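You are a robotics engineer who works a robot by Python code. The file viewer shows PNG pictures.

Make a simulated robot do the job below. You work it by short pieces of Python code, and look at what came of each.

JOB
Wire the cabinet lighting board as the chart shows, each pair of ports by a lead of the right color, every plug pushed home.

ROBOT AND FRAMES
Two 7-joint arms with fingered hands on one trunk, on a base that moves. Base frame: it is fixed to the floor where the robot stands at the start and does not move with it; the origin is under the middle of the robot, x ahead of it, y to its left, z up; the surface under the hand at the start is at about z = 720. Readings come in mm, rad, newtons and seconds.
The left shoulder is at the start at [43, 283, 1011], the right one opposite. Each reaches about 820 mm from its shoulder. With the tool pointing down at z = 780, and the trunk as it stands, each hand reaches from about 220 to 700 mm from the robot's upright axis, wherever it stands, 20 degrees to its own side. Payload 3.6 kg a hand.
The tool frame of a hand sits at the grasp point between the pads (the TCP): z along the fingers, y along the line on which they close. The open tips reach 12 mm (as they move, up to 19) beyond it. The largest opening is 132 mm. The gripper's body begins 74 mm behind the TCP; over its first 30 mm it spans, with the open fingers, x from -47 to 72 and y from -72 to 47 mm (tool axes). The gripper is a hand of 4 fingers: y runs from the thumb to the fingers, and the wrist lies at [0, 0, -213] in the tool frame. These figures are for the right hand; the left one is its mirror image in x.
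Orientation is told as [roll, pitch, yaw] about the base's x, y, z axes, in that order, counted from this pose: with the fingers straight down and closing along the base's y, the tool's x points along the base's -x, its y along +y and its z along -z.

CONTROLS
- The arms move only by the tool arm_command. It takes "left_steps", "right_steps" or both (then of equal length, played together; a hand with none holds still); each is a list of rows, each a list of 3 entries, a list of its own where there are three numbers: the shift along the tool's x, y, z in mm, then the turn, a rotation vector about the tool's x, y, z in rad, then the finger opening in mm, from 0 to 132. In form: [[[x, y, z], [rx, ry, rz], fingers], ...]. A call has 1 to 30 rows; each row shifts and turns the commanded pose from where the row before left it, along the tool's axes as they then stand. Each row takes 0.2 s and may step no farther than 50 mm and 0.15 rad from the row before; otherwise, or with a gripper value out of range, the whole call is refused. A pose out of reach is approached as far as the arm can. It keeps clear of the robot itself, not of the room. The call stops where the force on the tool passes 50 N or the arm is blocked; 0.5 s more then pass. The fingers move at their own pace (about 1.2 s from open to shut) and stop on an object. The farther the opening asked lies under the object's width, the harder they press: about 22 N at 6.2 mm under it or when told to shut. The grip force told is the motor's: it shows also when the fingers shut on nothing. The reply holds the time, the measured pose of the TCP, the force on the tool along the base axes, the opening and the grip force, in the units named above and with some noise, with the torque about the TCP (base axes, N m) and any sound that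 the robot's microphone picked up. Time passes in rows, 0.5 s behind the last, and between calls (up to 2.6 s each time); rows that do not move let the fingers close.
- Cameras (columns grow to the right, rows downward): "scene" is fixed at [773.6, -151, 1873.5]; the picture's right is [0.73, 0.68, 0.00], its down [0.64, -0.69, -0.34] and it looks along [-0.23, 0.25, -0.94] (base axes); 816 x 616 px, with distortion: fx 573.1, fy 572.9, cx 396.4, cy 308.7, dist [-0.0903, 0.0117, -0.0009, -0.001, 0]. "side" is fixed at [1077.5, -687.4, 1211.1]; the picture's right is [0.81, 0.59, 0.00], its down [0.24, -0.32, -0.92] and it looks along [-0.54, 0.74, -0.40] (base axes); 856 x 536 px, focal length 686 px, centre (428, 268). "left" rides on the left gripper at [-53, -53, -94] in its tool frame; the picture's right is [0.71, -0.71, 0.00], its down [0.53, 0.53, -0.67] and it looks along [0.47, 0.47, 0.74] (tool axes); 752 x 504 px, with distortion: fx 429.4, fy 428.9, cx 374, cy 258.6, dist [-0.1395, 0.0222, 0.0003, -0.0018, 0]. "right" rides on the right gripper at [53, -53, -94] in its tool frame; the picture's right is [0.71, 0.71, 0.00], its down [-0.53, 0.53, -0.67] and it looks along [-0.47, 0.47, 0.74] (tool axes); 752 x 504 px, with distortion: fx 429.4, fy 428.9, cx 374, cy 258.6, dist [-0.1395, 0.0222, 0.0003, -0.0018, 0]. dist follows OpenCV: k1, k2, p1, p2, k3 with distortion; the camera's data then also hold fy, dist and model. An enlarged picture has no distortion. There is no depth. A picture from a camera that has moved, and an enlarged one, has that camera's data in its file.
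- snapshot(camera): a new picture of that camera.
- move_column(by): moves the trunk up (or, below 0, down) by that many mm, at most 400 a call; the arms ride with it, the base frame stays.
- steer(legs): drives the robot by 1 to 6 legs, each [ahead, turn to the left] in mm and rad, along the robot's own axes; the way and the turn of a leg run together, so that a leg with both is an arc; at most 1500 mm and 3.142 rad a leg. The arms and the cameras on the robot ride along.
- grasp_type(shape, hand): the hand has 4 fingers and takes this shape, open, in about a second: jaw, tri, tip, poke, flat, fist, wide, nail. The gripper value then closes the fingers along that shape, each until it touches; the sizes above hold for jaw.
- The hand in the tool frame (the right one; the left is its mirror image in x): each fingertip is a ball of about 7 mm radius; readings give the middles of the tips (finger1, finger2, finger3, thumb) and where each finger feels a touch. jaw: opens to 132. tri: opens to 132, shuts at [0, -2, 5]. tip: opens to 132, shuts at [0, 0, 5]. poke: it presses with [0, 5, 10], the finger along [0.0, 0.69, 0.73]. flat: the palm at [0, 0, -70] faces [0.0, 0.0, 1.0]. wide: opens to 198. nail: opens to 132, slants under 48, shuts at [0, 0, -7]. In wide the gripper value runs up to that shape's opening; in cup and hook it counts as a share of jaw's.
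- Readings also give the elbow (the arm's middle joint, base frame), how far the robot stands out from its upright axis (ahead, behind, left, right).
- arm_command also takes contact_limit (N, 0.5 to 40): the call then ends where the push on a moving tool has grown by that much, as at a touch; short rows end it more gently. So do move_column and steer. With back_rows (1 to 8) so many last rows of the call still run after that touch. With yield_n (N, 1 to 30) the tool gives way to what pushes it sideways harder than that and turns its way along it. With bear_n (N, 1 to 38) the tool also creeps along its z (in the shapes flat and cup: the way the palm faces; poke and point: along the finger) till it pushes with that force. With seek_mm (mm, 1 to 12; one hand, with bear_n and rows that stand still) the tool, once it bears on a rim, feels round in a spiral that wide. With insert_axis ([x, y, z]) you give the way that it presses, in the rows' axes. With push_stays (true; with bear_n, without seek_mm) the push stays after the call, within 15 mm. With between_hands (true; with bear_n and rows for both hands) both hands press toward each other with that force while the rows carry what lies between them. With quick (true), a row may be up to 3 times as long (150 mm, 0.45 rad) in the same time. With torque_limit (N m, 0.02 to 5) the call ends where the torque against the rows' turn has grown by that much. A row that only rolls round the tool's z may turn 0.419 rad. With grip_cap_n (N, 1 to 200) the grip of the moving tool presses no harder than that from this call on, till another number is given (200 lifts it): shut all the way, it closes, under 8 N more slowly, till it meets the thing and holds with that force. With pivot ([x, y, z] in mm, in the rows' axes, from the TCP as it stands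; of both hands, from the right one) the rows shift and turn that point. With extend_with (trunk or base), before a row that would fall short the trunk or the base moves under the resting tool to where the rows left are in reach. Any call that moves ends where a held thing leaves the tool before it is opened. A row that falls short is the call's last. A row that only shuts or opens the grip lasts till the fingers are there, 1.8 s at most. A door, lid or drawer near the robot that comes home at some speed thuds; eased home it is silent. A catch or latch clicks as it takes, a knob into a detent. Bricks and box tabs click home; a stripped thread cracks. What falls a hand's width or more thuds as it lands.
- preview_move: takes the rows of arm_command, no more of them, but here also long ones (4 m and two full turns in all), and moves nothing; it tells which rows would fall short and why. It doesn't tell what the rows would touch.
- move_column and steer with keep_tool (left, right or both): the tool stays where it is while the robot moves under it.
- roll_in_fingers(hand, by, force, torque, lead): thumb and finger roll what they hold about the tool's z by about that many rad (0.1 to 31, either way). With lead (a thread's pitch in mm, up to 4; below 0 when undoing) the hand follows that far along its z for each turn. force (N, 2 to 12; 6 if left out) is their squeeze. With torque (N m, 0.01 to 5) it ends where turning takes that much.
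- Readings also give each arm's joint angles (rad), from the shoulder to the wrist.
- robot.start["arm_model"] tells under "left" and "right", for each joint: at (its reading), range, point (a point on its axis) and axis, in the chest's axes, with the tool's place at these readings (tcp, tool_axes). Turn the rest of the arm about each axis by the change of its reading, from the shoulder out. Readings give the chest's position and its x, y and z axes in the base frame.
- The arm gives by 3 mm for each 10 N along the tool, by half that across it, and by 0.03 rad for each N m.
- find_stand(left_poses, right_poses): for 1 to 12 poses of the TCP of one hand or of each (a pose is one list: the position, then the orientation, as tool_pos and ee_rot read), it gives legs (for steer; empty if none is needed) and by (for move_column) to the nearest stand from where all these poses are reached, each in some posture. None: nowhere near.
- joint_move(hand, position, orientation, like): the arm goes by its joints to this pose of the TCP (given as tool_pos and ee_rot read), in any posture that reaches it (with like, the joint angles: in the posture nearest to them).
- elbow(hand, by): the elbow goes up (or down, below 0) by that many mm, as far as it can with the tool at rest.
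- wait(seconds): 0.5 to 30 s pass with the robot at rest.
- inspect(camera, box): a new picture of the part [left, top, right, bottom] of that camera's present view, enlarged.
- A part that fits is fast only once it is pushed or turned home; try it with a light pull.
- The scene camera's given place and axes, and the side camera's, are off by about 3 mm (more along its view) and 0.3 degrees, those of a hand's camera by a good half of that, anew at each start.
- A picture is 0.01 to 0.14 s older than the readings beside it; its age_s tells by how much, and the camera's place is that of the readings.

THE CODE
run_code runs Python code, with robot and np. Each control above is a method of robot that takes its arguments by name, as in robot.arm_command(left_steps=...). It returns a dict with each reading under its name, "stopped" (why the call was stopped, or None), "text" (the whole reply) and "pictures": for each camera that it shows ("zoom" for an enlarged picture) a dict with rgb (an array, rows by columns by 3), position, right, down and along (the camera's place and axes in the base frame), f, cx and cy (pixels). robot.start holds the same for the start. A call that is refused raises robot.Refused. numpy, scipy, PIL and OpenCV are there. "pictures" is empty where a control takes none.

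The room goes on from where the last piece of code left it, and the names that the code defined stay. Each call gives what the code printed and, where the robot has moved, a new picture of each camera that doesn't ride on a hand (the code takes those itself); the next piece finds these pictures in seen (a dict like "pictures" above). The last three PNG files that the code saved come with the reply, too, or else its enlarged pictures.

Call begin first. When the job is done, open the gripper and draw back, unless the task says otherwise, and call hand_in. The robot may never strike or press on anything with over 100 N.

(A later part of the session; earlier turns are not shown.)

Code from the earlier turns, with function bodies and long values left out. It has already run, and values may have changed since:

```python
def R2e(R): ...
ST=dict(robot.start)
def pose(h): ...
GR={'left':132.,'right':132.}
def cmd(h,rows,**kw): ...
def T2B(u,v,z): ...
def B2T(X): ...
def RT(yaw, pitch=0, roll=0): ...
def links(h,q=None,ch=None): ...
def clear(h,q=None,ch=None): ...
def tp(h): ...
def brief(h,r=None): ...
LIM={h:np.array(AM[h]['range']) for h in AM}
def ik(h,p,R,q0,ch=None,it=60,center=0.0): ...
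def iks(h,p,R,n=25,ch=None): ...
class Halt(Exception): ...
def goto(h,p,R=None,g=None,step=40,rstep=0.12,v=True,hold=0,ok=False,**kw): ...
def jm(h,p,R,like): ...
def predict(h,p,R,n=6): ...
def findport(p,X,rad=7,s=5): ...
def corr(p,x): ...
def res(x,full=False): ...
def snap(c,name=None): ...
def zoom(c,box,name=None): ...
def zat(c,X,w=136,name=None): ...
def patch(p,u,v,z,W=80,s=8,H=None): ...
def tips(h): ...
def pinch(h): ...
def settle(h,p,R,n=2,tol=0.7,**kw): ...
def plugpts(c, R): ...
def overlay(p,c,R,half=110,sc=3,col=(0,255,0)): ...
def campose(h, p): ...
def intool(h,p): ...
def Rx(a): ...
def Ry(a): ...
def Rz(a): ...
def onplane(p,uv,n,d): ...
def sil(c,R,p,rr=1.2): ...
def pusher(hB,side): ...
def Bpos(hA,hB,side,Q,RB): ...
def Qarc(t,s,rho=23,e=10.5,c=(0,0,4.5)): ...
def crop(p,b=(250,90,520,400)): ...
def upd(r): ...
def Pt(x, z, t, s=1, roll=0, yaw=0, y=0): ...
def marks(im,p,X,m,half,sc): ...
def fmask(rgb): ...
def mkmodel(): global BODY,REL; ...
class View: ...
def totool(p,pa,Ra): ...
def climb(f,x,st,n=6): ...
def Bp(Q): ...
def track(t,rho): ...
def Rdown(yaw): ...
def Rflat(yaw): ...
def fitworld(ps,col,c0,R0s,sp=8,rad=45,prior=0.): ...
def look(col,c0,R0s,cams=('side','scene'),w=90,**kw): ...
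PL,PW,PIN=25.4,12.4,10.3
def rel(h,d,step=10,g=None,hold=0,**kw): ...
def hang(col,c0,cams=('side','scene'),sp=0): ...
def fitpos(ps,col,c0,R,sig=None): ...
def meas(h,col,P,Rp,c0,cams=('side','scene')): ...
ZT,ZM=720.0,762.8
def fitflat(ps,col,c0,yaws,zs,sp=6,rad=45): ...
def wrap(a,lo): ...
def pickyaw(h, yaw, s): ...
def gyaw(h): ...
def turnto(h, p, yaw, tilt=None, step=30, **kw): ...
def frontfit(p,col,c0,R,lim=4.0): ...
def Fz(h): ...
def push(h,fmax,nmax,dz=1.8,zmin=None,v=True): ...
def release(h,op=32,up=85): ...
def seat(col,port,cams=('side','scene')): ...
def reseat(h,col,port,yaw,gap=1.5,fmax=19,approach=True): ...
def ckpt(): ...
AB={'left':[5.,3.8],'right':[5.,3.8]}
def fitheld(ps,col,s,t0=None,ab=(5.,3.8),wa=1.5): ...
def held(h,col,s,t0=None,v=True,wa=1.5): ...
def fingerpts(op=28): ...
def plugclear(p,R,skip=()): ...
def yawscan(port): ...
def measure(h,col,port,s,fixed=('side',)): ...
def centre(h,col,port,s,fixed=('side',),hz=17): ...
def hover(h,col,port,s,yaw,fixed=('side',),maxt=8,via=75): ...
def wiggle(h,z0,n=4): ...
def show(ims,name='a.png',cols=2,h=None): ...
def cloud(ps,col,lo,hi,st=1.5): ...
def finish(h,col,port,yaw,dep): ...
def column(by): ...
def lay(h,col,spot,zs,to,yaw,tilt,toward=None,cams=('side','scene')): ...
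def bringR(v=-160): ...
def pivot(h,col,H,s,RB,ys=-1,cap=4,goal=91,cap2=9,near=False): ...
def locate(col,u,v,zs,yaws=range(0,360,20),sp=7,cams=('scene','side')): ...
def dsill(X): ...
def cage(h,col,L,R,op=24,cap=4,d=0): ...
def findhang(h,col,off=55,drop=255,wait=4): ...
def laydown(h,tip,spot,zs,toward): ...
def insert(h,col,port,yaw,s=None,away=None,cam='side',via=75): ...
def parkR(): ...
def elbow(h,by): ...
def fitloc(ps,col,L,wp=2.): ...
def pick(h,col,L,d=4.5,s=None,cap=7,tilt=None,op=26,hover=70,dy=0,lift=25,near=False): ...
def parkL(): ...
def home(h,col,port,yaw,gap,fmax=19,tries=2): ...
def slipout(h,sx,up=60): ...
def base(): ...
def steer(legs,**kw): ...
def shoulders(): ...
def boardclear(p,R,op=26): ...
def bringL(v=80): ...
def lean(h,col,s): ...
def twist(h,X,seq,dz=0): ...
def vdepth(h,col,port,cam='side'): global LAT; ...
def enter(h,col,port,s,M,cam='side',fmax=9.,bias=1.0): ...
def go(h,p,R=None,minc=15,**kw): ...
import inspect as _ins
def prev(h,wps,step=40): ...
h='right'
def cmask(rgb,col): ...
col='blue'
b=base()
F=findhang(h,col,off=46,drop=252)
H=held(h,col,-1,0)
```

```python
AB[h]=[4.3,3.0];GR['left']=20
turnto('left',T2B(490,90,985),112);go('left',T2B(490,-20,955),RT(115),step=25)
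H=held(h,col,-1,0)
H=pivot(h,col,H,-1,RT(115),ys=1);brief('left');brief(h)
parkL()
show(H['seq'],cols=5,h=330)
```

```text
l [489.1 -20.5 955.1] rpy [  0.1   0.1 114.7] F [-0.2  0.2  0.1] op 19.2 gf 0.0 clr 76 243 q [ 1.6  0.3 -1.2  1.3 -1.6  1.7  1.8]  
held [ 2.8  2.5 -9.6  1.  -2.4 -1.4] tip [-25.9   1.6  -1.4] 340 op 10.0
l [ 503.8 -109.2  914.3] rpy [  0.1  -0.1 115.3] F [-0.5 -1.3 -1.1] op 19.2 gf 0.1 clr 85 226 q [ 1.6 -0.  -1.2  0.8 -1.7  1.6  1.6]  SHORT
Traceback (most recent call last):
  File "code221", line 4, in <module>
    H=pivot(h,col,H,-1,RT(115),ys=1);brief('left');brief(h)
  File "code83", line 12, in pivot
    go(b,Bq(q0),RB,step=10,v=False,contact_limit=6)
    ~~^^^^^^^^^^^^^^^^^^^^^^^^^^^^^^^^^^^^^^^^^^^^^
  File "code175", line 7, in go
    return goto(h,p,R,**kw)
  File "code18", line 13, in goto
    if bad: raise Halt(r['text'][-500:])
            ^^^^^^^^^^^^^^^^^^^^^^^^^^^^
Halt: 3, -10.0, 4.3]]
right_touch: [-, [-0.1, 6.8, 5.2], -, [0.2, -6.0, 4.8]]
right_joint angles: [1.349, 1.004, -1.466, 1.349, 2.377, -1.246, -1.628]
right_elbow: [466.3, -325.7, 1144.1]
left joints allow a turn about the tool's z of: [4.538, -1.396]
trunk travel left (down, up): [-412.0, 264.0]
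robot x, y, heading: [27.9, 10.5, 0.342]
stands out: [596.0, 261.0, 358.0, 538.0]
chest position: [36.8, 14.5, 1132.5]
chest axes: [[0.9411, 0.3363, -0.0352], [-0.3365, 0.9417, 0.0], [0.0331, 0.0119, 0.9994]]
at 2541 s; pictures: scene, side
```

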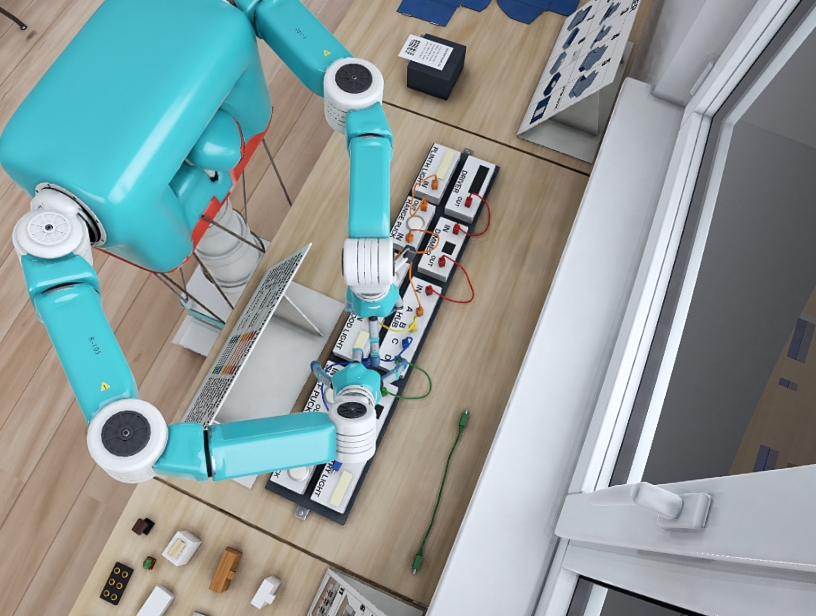

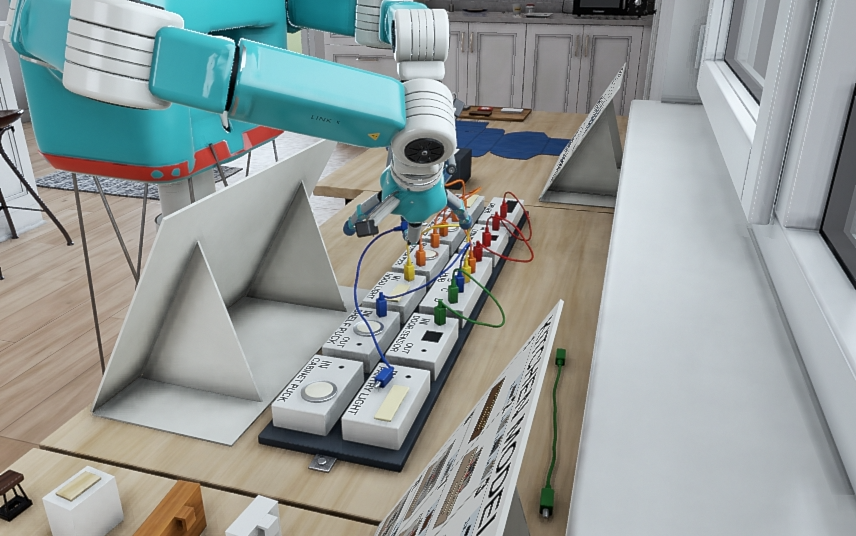

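```python
print(ST['text'][:200],LIM['left'][1])
rel('left',T2B(-25,55,20),step=15)
go(h,T2B(515,-184,896),None,step=4)
H=held(h,col,-1,0)
pa,Ra=pose(h);RB=RT(115)
for Q in([-29,0,-18],[-30,0,5],[0,0,33],[8,0,33]):
    side=1 if (RB[:,0]@Ra[:,1])*(-1)>0 else -1
    PBv=np.array([93.*side,0,-6.5])-5*np.array([0.64*side,0,0.77]);X=pa+Ra@np.array(Q,float)-RB@PBv
    print(B2T(X),end=' ');prev('left',[(X,RB)])
```

```text
clock: 2540.9
left_tool_pos: [511.1, 67.0, 914.3]
left_ee_rot: [0.002, -0.001, 2.356]
left_contact_force: [0.0, -1.4, -1.1]
left_torque: [0.03, 0.03, 0.01]
left_opening: 19.2
left_grasp_force: 0.1
lef [-0.4  2.6]
r [ 515.2 -183.5  894.4] rpy [40.2 -0.1 24.9] F [-0.   0.8 -0.4] op 10.0 gf 7.2 clr 87 180 q [ 1.4  1.  -1.5  1.4  2.4 -1.2 -1.6]  
held [ 2.9  2.6 -9.   1.1 -2.3 -1.8] tip [-25.9   1.8  -1. ] 337 op 10.0
[ 508.4 -100.5  897.8] 2 every row is in reach
left fingertips at the last pose, as now bent (base frame): [[449.0, 141.0, 903.0], [502.0, 66.0, 893.0], [580.0, 10.0, 906.0], [525.0, 89.0, 892.0]]
[503.1 -86.6 880.3] 2 every row is in reach
left fingertips at the last pose, as now bent (base frame): [[439.0, 153.0, 885.0], [492.0, 77.0, 875.0], [570.0, 21.0, 889.0], [515.0, 100.0, 875.0]]
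[468.3 -82.8 858.9] 3 every row is in reach
left fingertips at the last pose, as now bent (base frame): [[405.0, 144.0, 863.0], [458.0, 69.0, 854.0], [537.0, 13.0, 867.0], [482.0, 92.0, 853.0]]
[461.  -86.1 858.8] 3 every row is in reach
left fingertips at the last pose, as now bent (base frame): [[400.0, 139.0, 863.0], [453.0, 63.0, 854.0], [531.0, 7.0, 867.0], [476.0, 86.0, 853.0]]
at 2545 s; pictures: scene, side
```

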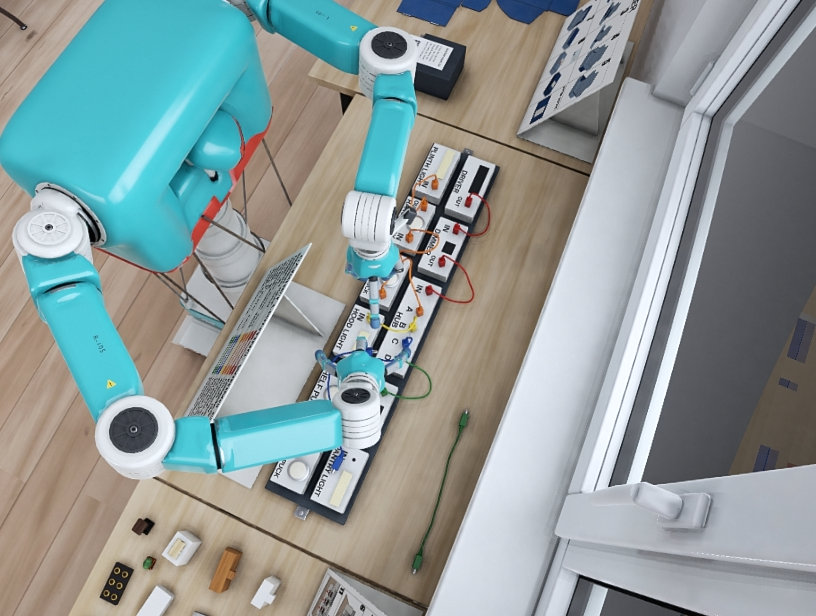

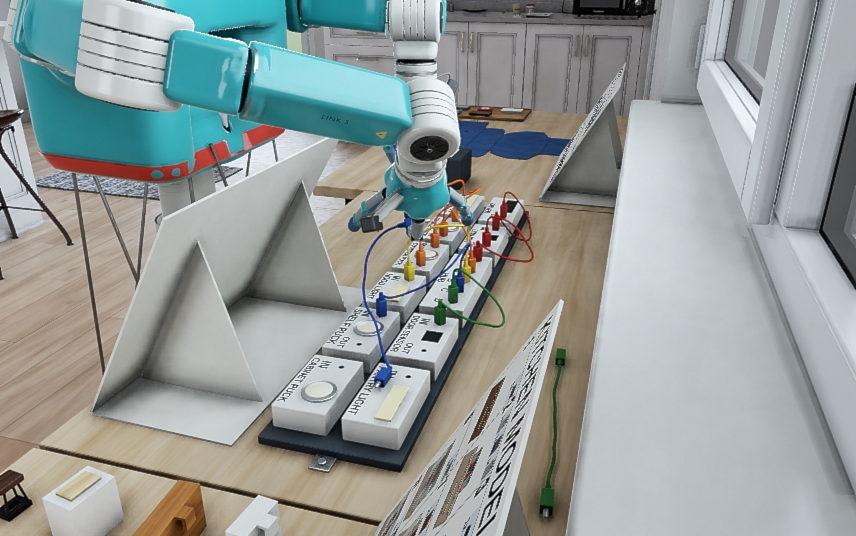

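```python
H=pivot(h,col,H,-1,RT(115),ys=1);brief('left');brief(h)
parkL()
show(H['seq'],cols=5,h=330)
```

```text
['-6:-7(1N)', '10:-4(1N)', '27:17(1N)', '44:7(2N)', '61:51(1N)', '78:79(2N)', '85:31(2N)']
Traceback (most recent call last):
  File "code223", line 1, in <module>
    H=pivot(h,col,H,-1,RT(115),ys=1);brief('left');brief(h)
  File "code83", line 20, in pivot
    if tc-t>42 or ST[h+'_opening']<2.5 or Fb>5: print(log);show(ims,cols=5,h=330); raise Halt('pivot lost')
                                                                                   ^^^^^^^^^^^^^^^^^^^^^^^^
Halt: pivot lost
at 2559 s; pictures: scene, side, a.png
```

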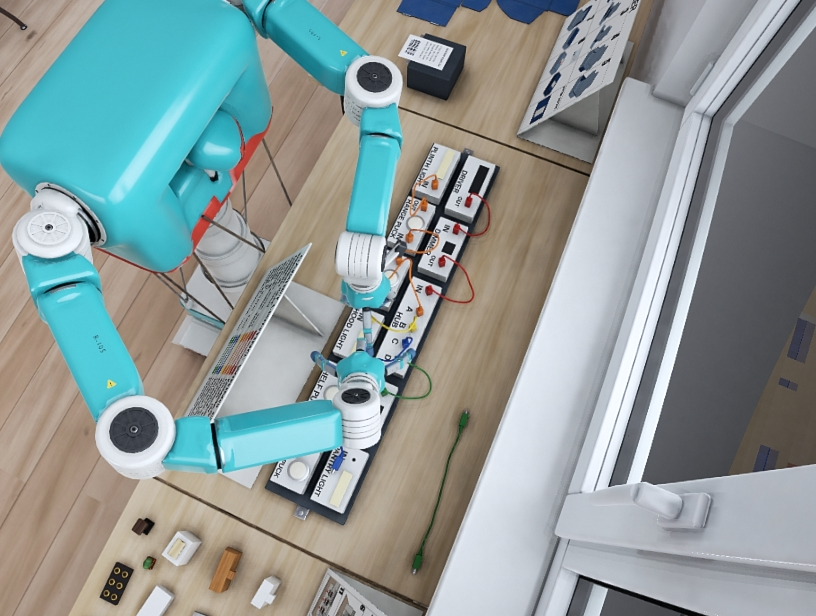

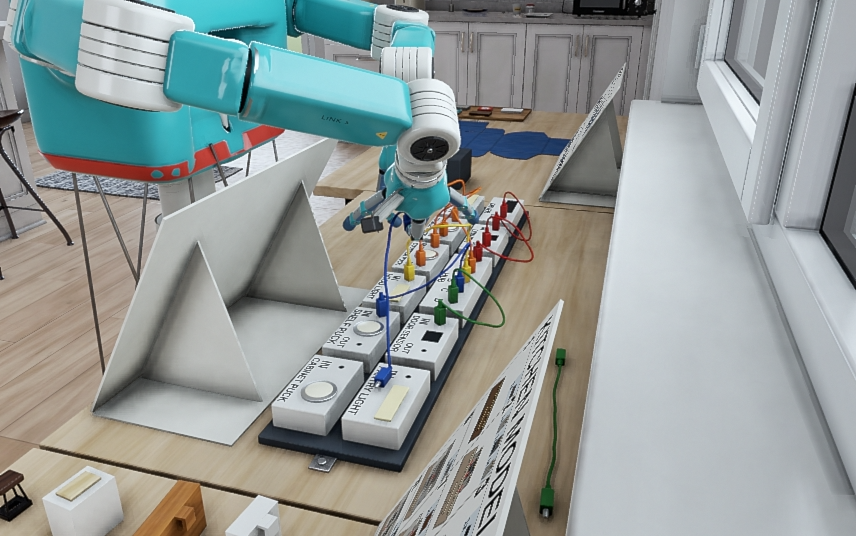

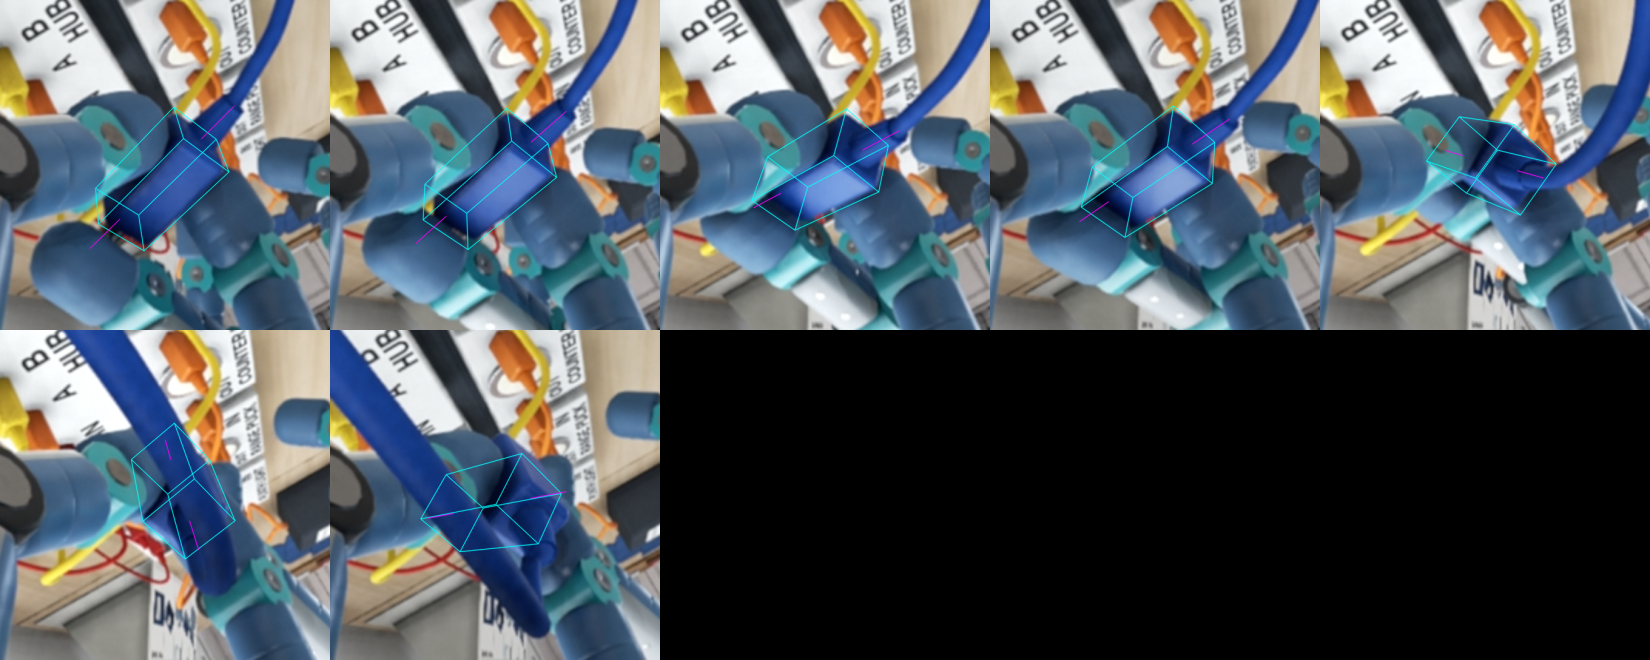

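```python
cmd(h,[[[0,0,0],[0,0,0],0]]*2,grip_cap_n=9)
pa,Ra=pose(h);RB=RT(115);side=1 if (RB[:,0]@Ra[:,1])*(-1)>0 else -1
PBv=np.array([93.*side,0,-6.5])-5*np.array([0.64*side,0,0.77]);Bq=lambda Q:pa+Ra@np.array(Q,float)-RB@PBv
rel('left',Bq([-26,5,33])-pose('left')[0],step=4)
rel('left',Bq([-26,60,15])-pose('left')[0],step=15)
parkL()
go(h,T2B(505,-240,885),RT(45)@Rx(-10),step=6,rstep=0.07)
H=held(h,col,-1,90)
show(H['ims']+[snap(h),zat('side',pose(h)[0],70),zat('side',T2B(520,-290,830),260)],h=480)
```

```text
r [ 504.7 -239.7  885. ] rpy [ 9.9  0.1 45. ] F [-0.3 -0.8 -0.4] op 5.8 gf 9.2 clr 102 213 q [ 1.5  1.  -1.6  1.6  1.9 -1.2 -1.5]  
held [ 1.1  4.2 80.5  1.9 -1.   1.2] tip [ 0.1  1.9 25. ] 260 op 5.8
at 2568 s; pictures: scene, side, a.png
```

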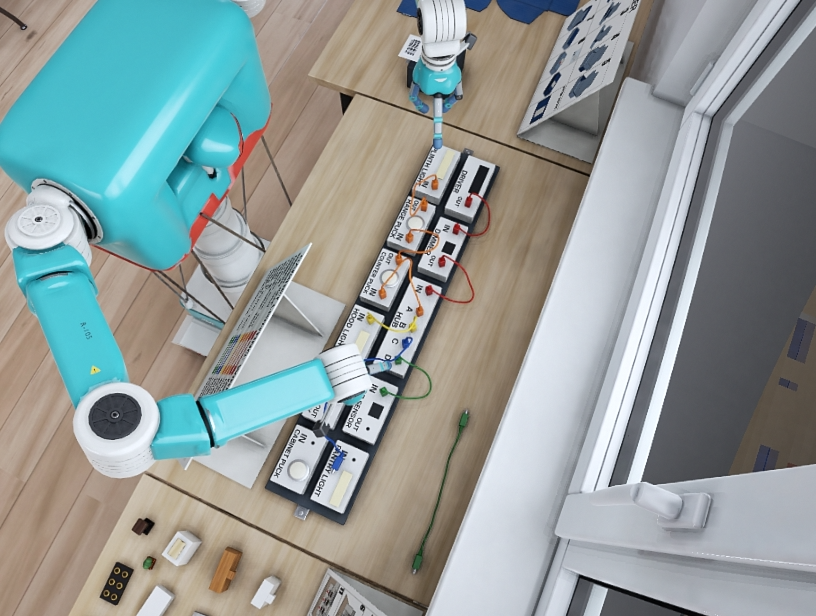

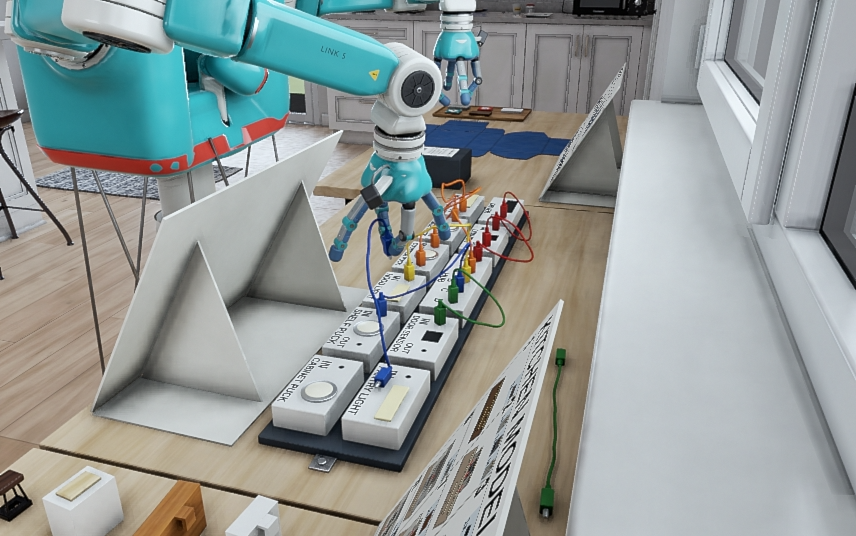

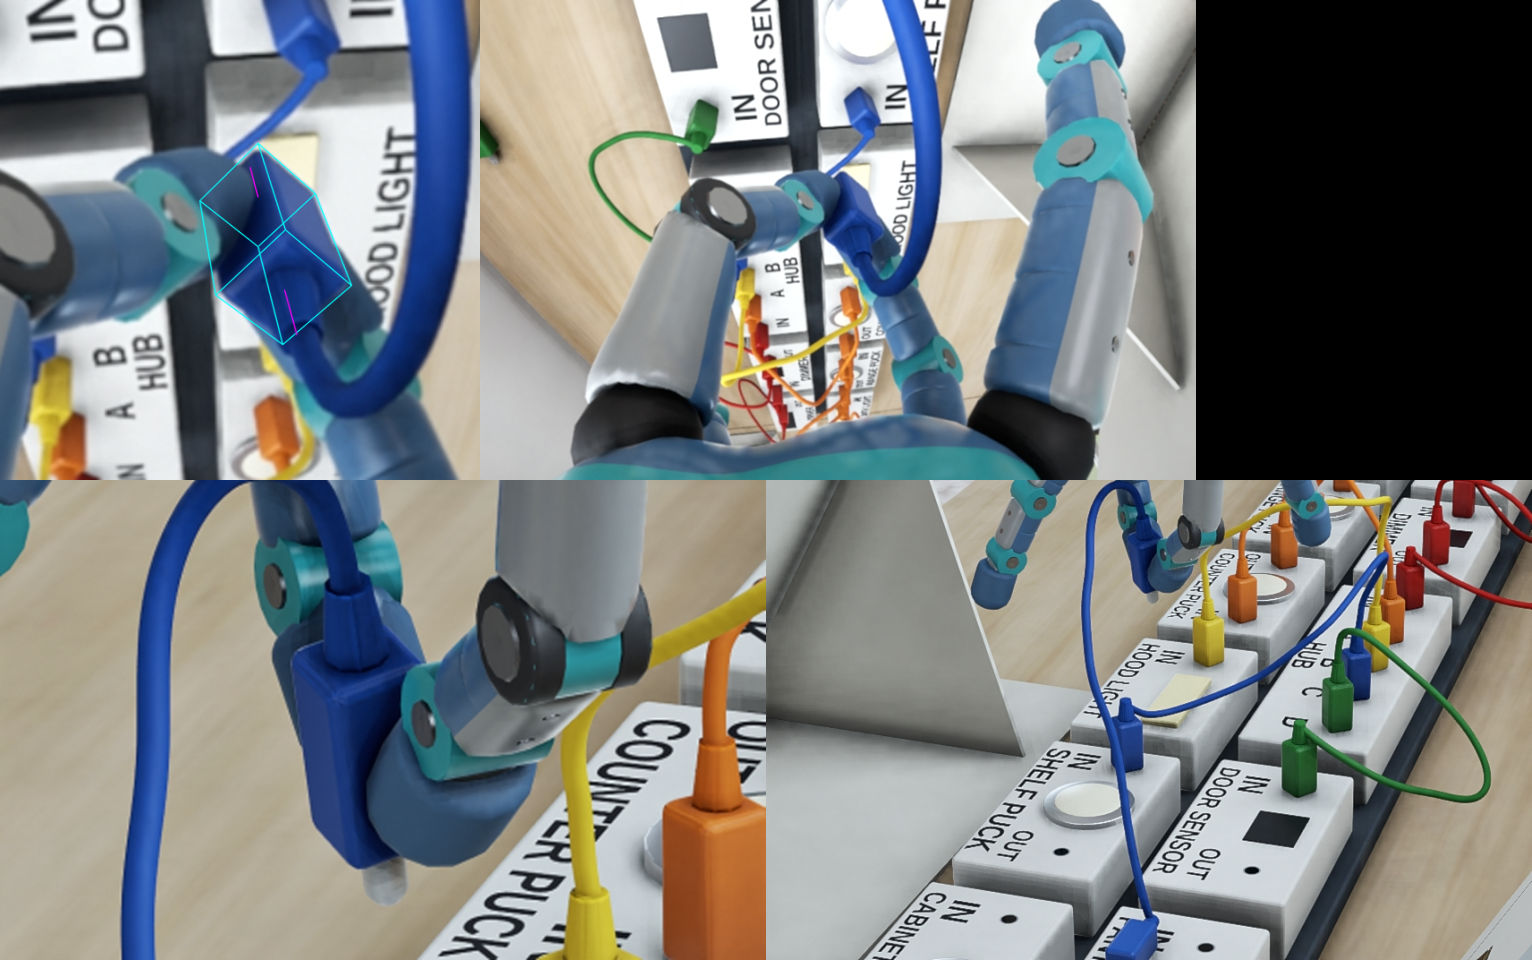

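```python
AB[h]=[3.0,3.8]
go(h,T2B(485,-285,850),RT(64)@Ry(4),step=6,rstep=0.07,v=False)
M=hover(h,col,'SHF_OUT',-1,66,via=40,maxt=5);brief(h)
show(M['ims']+[zat('side',T2B(500,-320,800),200),snap(h)],cols=2,h=500)
```

```text
e [-0.1  0.7 18.7] | pose [ 0.3  1.  20. ] hand -0.8 side [-0.5 -1.6] 0.91 0.00 | [-0.5  4.7 79.9] ax [2. 5.]
  e [ 1.   0.3 19. ] | pose [ 0.7  0.1 19.8] hand 0.4 side [ 0.4 -1. ] 0.88 0.00 | [-0.5  4.7 79.9] ax [2. 5.]
  e [-0.8  0.1 18.9] | pose [-1.2  0.5 21. ] hand 0.0 side [ 0.3 -2.5] 0.89 0.00 | [-1.3  5.  79.8] ax [2. 5.]
  e [ 0.3 -0.7 18.1] | pose [ 0.5 -0.5 19.2] hand -0.4 side [-0.1 -1.4] 0.90 0.00 | [-1.2  5.  79.9] ax [2. 4.]
  e [-0.7  0.6 17.5] | pose [-0.5  0.8 18.1] hand -0.4 side [-0.1 -0.8] 0.90 0.00 | [-1.2  4.9 79.9] ax [2. 5.]
r [ 478.6 -290.8  803.8] rpy [ 0.2  5.2 66. ] F [ 0.5 -0.7 -0.2] op 5.8 gf 9.0 clr 57 241 q [ 1.4  1.  -1.7  1.8  1.5 -1.1 -1.7]
at 2575 s; pictures: scene, side, a.png
```

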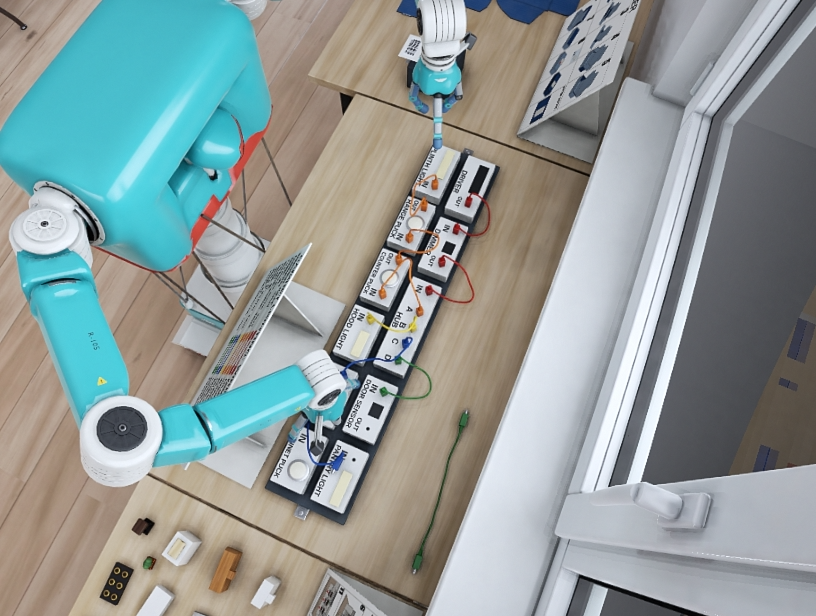

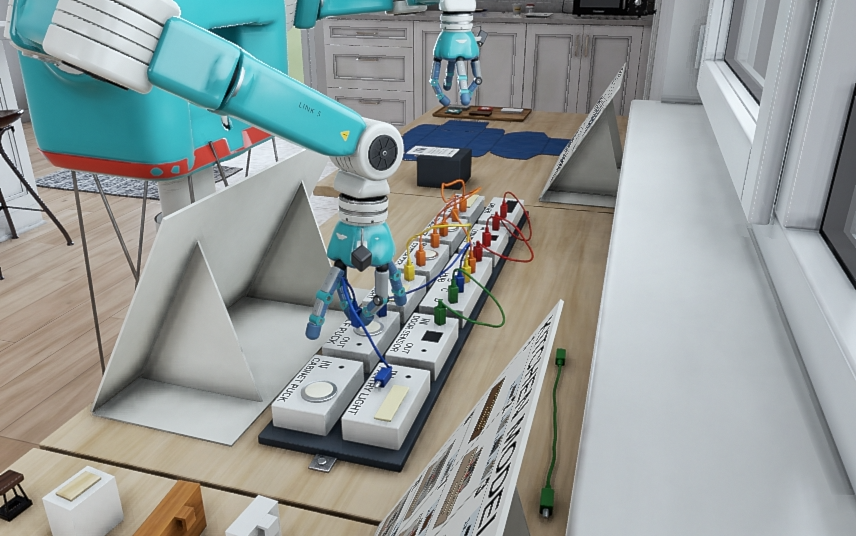

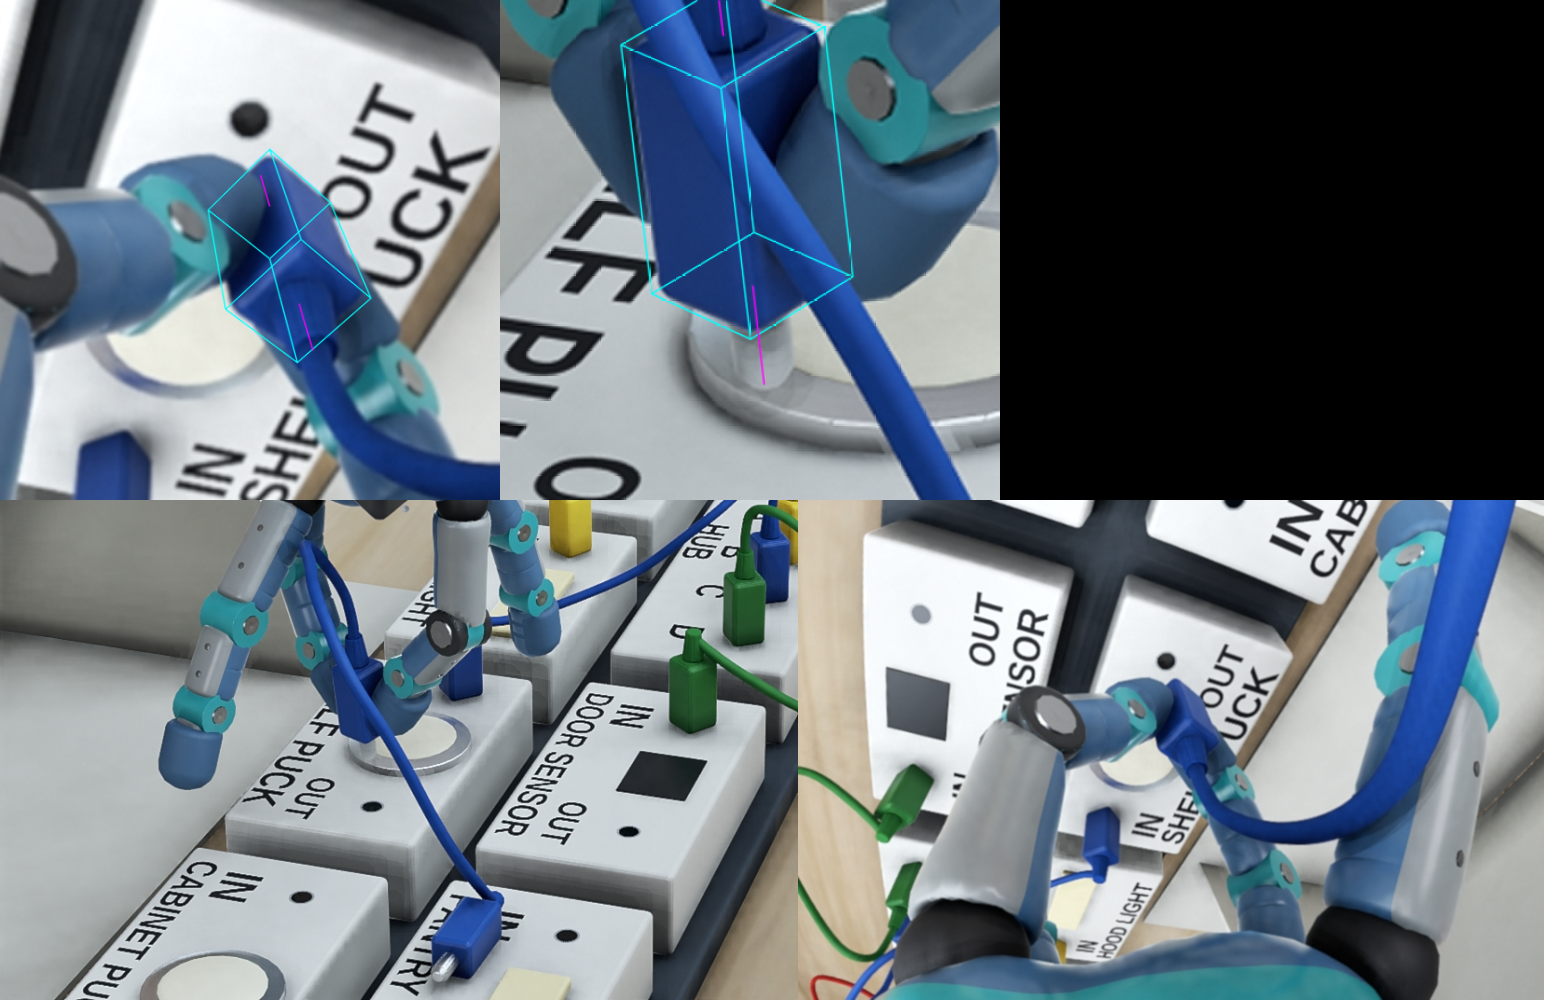

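```python
src=_ins.getsource(enter).replace('bias=1.0):','bias=1.0,zlow=18):').replace('ZM+18','ZM+zlow')
import linecache
linecache.cache['enter2']=(len(src),None,src.splitlines(True),'enter2');exec(compile(src,'enter2','exec'),globals())
dep,ims=enter(h,col,'SHF_OUT',-1,M,zlow=16);brief(h)
show(ims[-2:]+[zat('side',T2B(490,-300,790),130),snap(h)],cols=2,h=500)
```

```text
['F2.1 d1.8 lean-4.6 lat-1.2', 'F2.6 d2.5 lean-4.0 lat-1.1', 'F4.4 d2.8 lean-1.9 lat-0.8', 'F4.1 d3.4 lean-0.6 lat-0.6', 'F7.2 d3.4 lean0.8 lat-0.2', 'tw', 'F6.2 d4.6 lean0.2 lat-0.3']
r [ 480.7 -289.4  781.2] rpy [ 0.4  5.2 66.1] F [-0.7  1.9  6.2] op 5.5 gf 17.0 clr 45 238 q [ 1.4  1.  -1.8  1.7  1.5 -1.1 -1.7]
at 2587 s; pictures: scene, side, a.png
```

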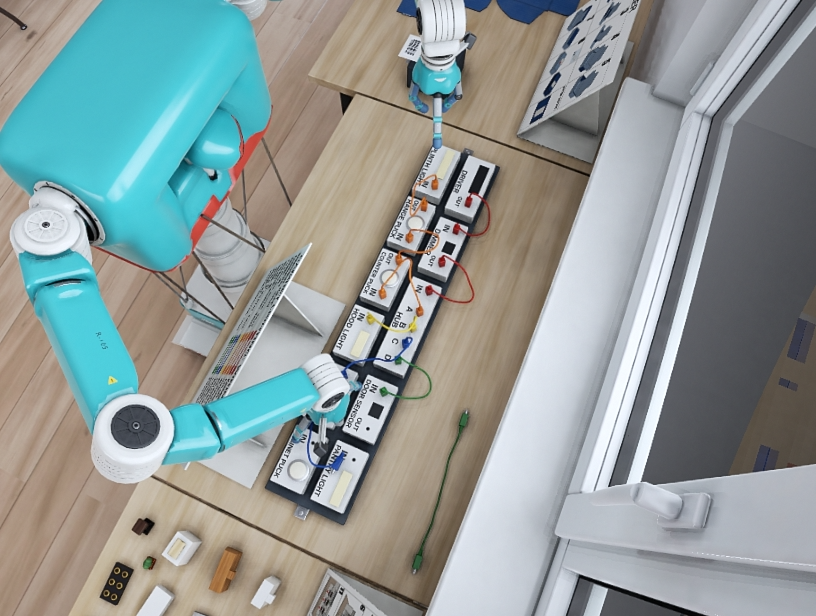

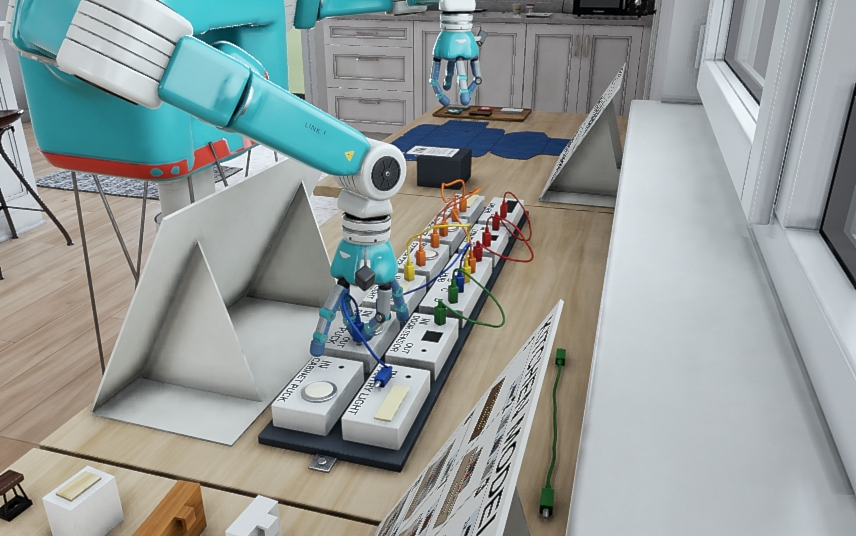

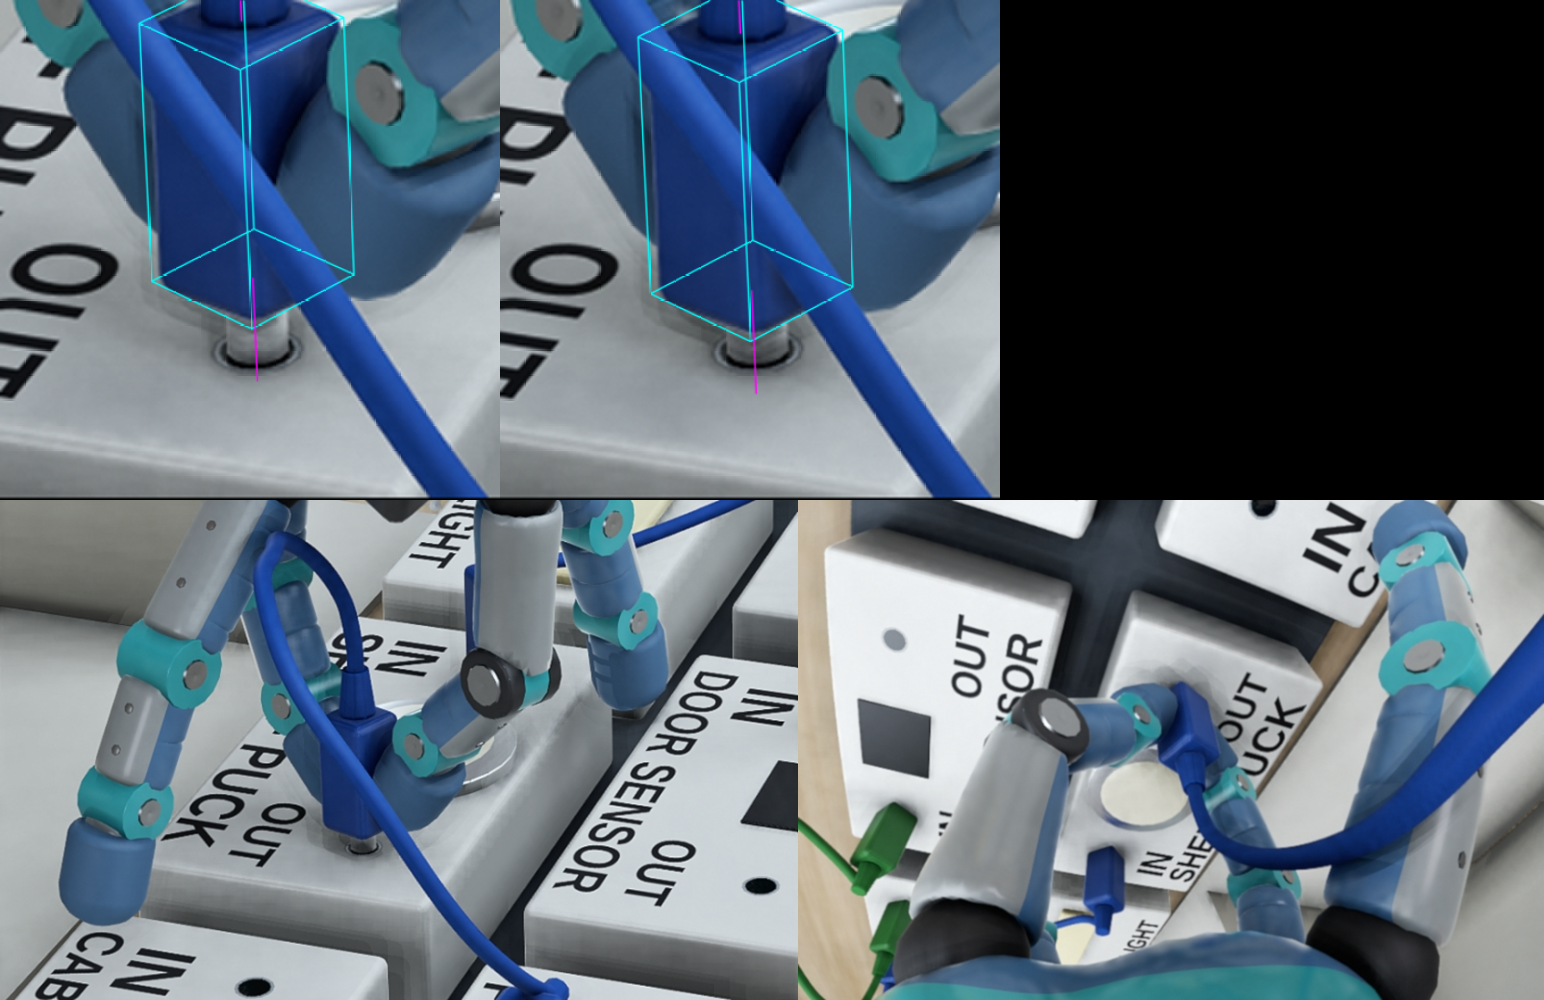

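```python
release(h,op=24,up=3); home(h,col,'SHF_OUT',66,max(0,PIN-dep))
a=[zat('side',T2B(490,-310,800),200),snap(h)]
r=rel(h,[0,0,45],step=4,contact_limit=2.5);brief(h)
show(a+[zat('side',T2B(490,-310,810),200),snap(h)],cols=2,h=500)
```

```text
elbow up 45 -> 62
  regrip [-0.2 -0.5 28.7] [-0.1  1.2  5.2] [-0.7 -0.7 -1.8]
  push 28.2/3.2 28.1/7.1 27.5/8.6 25.8/10.8 22.4/7.0 23.7/9.3 23.3/11.8 20.9/16.2 20.6/18.3 19.9/21.0 F [-1.2 -1.6 21. ] T [-0.05, 0.07, -0.02]
r [ 477.3 -296.7  829. ] rpy [-0.3 -0.2 66. ] F [ 0.1  0.2 -0.8] op 27.9 gf 0.1 clr 62 247 q [ 1.7  1.1 -2.1  1.8  1.7 -0.8 -1.8]
at 2615 s; pictures: scene, side, a.png
```

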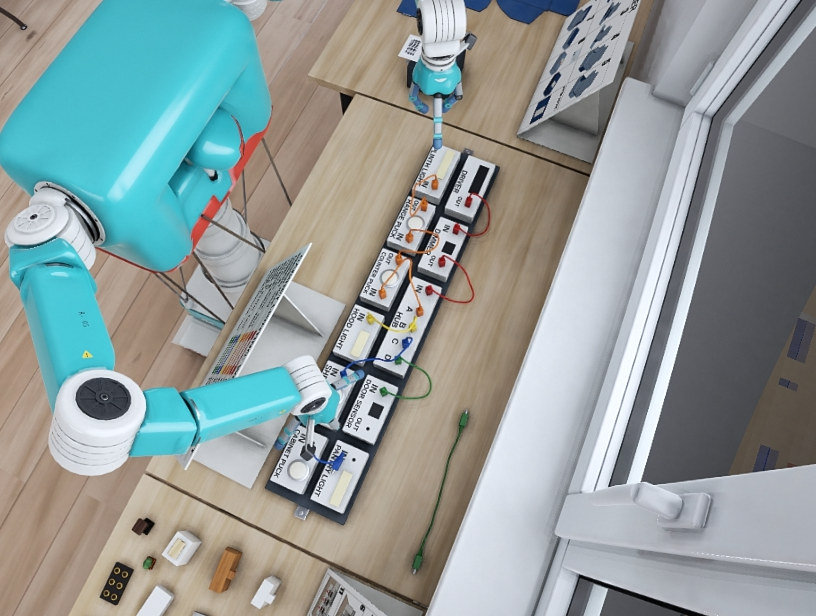

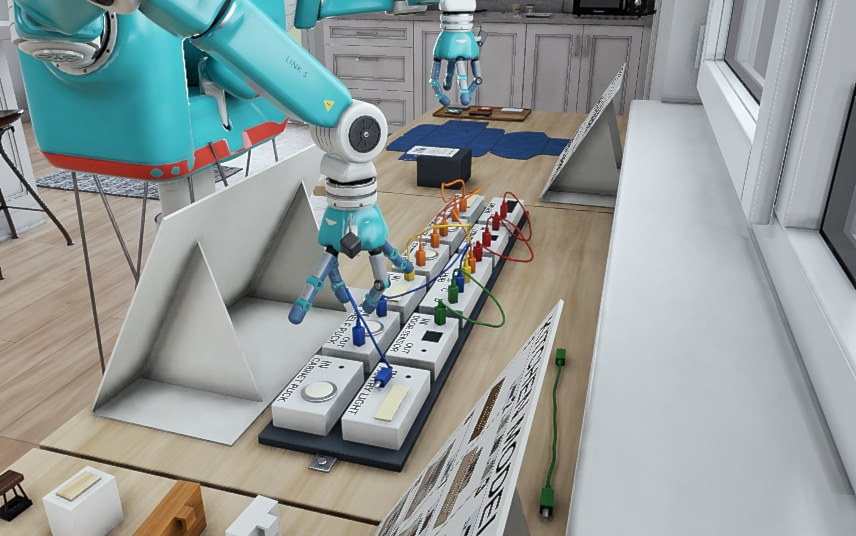

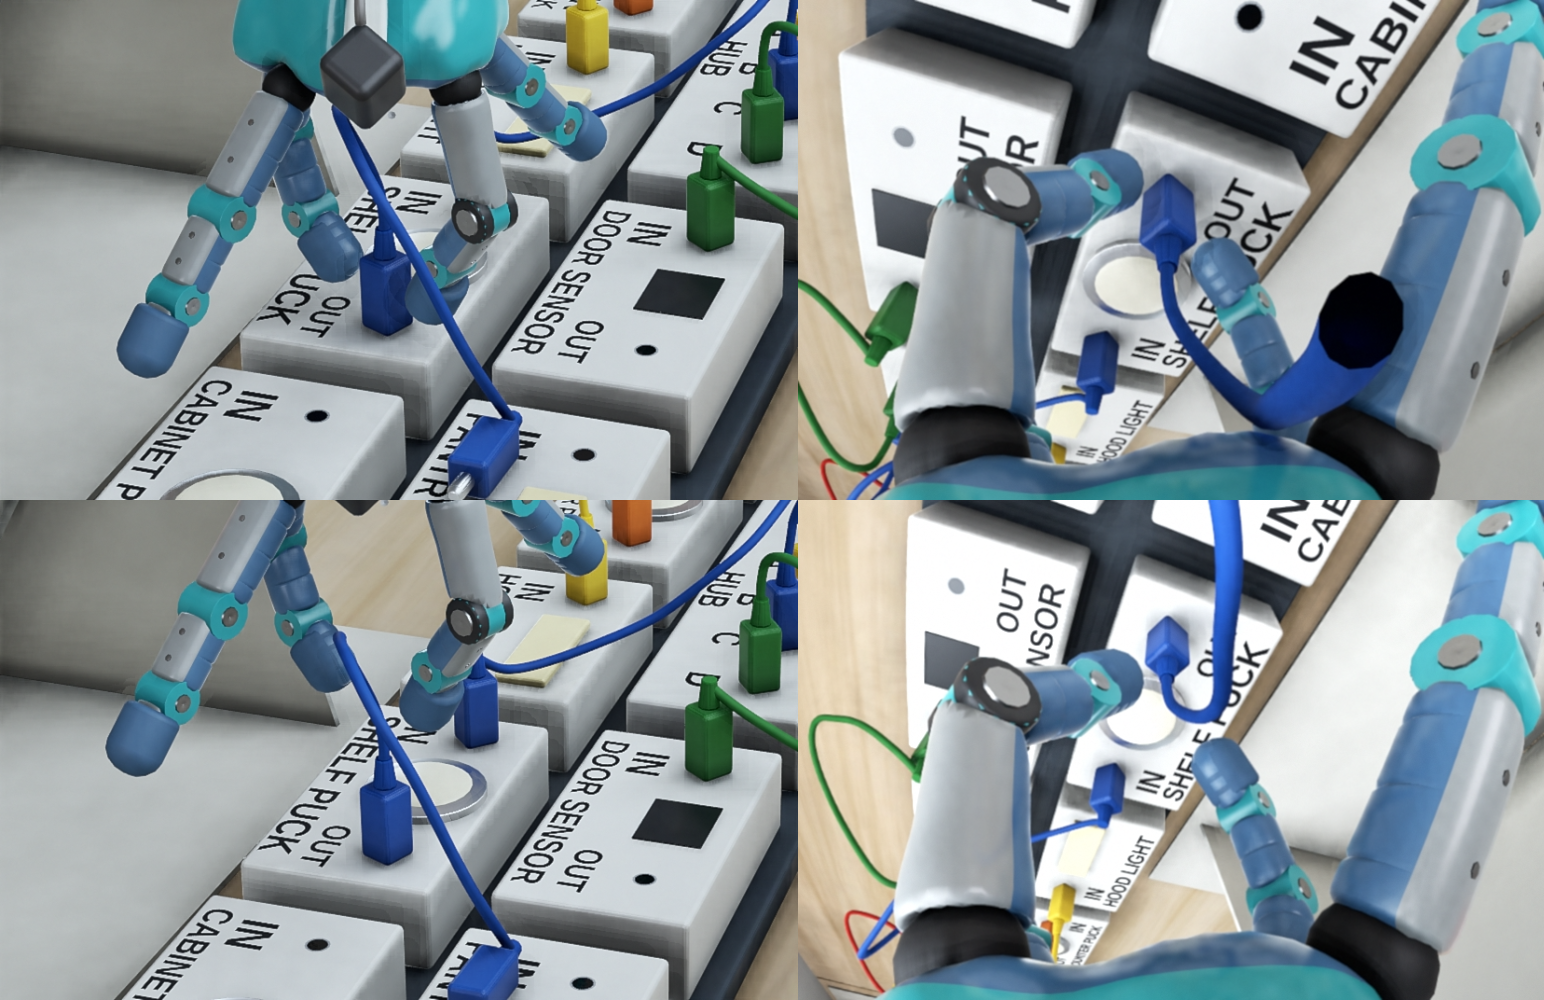

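```python
r=rel(h,T2B(25,0,80),step=5,contact_limit=2.5);assert not r['stopped']
go(h,T2B(520,-200,1000),RT(20),v=False);turnto(h,T2B(470,-150,1100),-60)
x,im=seat(col,'SHF_OUT')
L=locate(col,538,-364,ZM,yaws=[-110,-100,-90,-80,-70],sp=4)
ps=[zat('side',T2B(500,-350,810),220),zat('scene',T2B(500,-350,800),150)]
g=cloud(ps,col,(420,-460,765),(570,-280,900),2)
for z in range(770,890,12):
    k=g[(g[:,2]>=z)&(g[:,2]<z+12)]
    if len(k): print(z,k[:,:2].min(0),k[:,:2].max(0))
show(im[:1]+L['ims']+ps,cols=3,h=480)
```

```text
SHF_OUT blue gap -0.1 yaw 66 score 687
flat [ 537.9 -367.7  769. ] yaw -93.8 790
  clear [(-20, 40), (-10, 47), (0, 47), (10, 34), (20, 20)]
770 [ 468 -382] [ 546 -286]
782 [ 470 -382] [ 546 -286]
794 [ 474 -382] [ 548 -288]
806 [ 474 -382] [ 544 -290]
818 [ 474 -380] [ 532 -296]
830 [ 474 -380] [ 540 -302]
842 [ 474 -382] [ 544 -310]
854 [ 476 -382] [ 550 -322]
866 [ 486 -382] [ 558 -344]
878 [ 538 -382] [ 558 -368]
at 2624 s; pictures: scene, side, a.png
```

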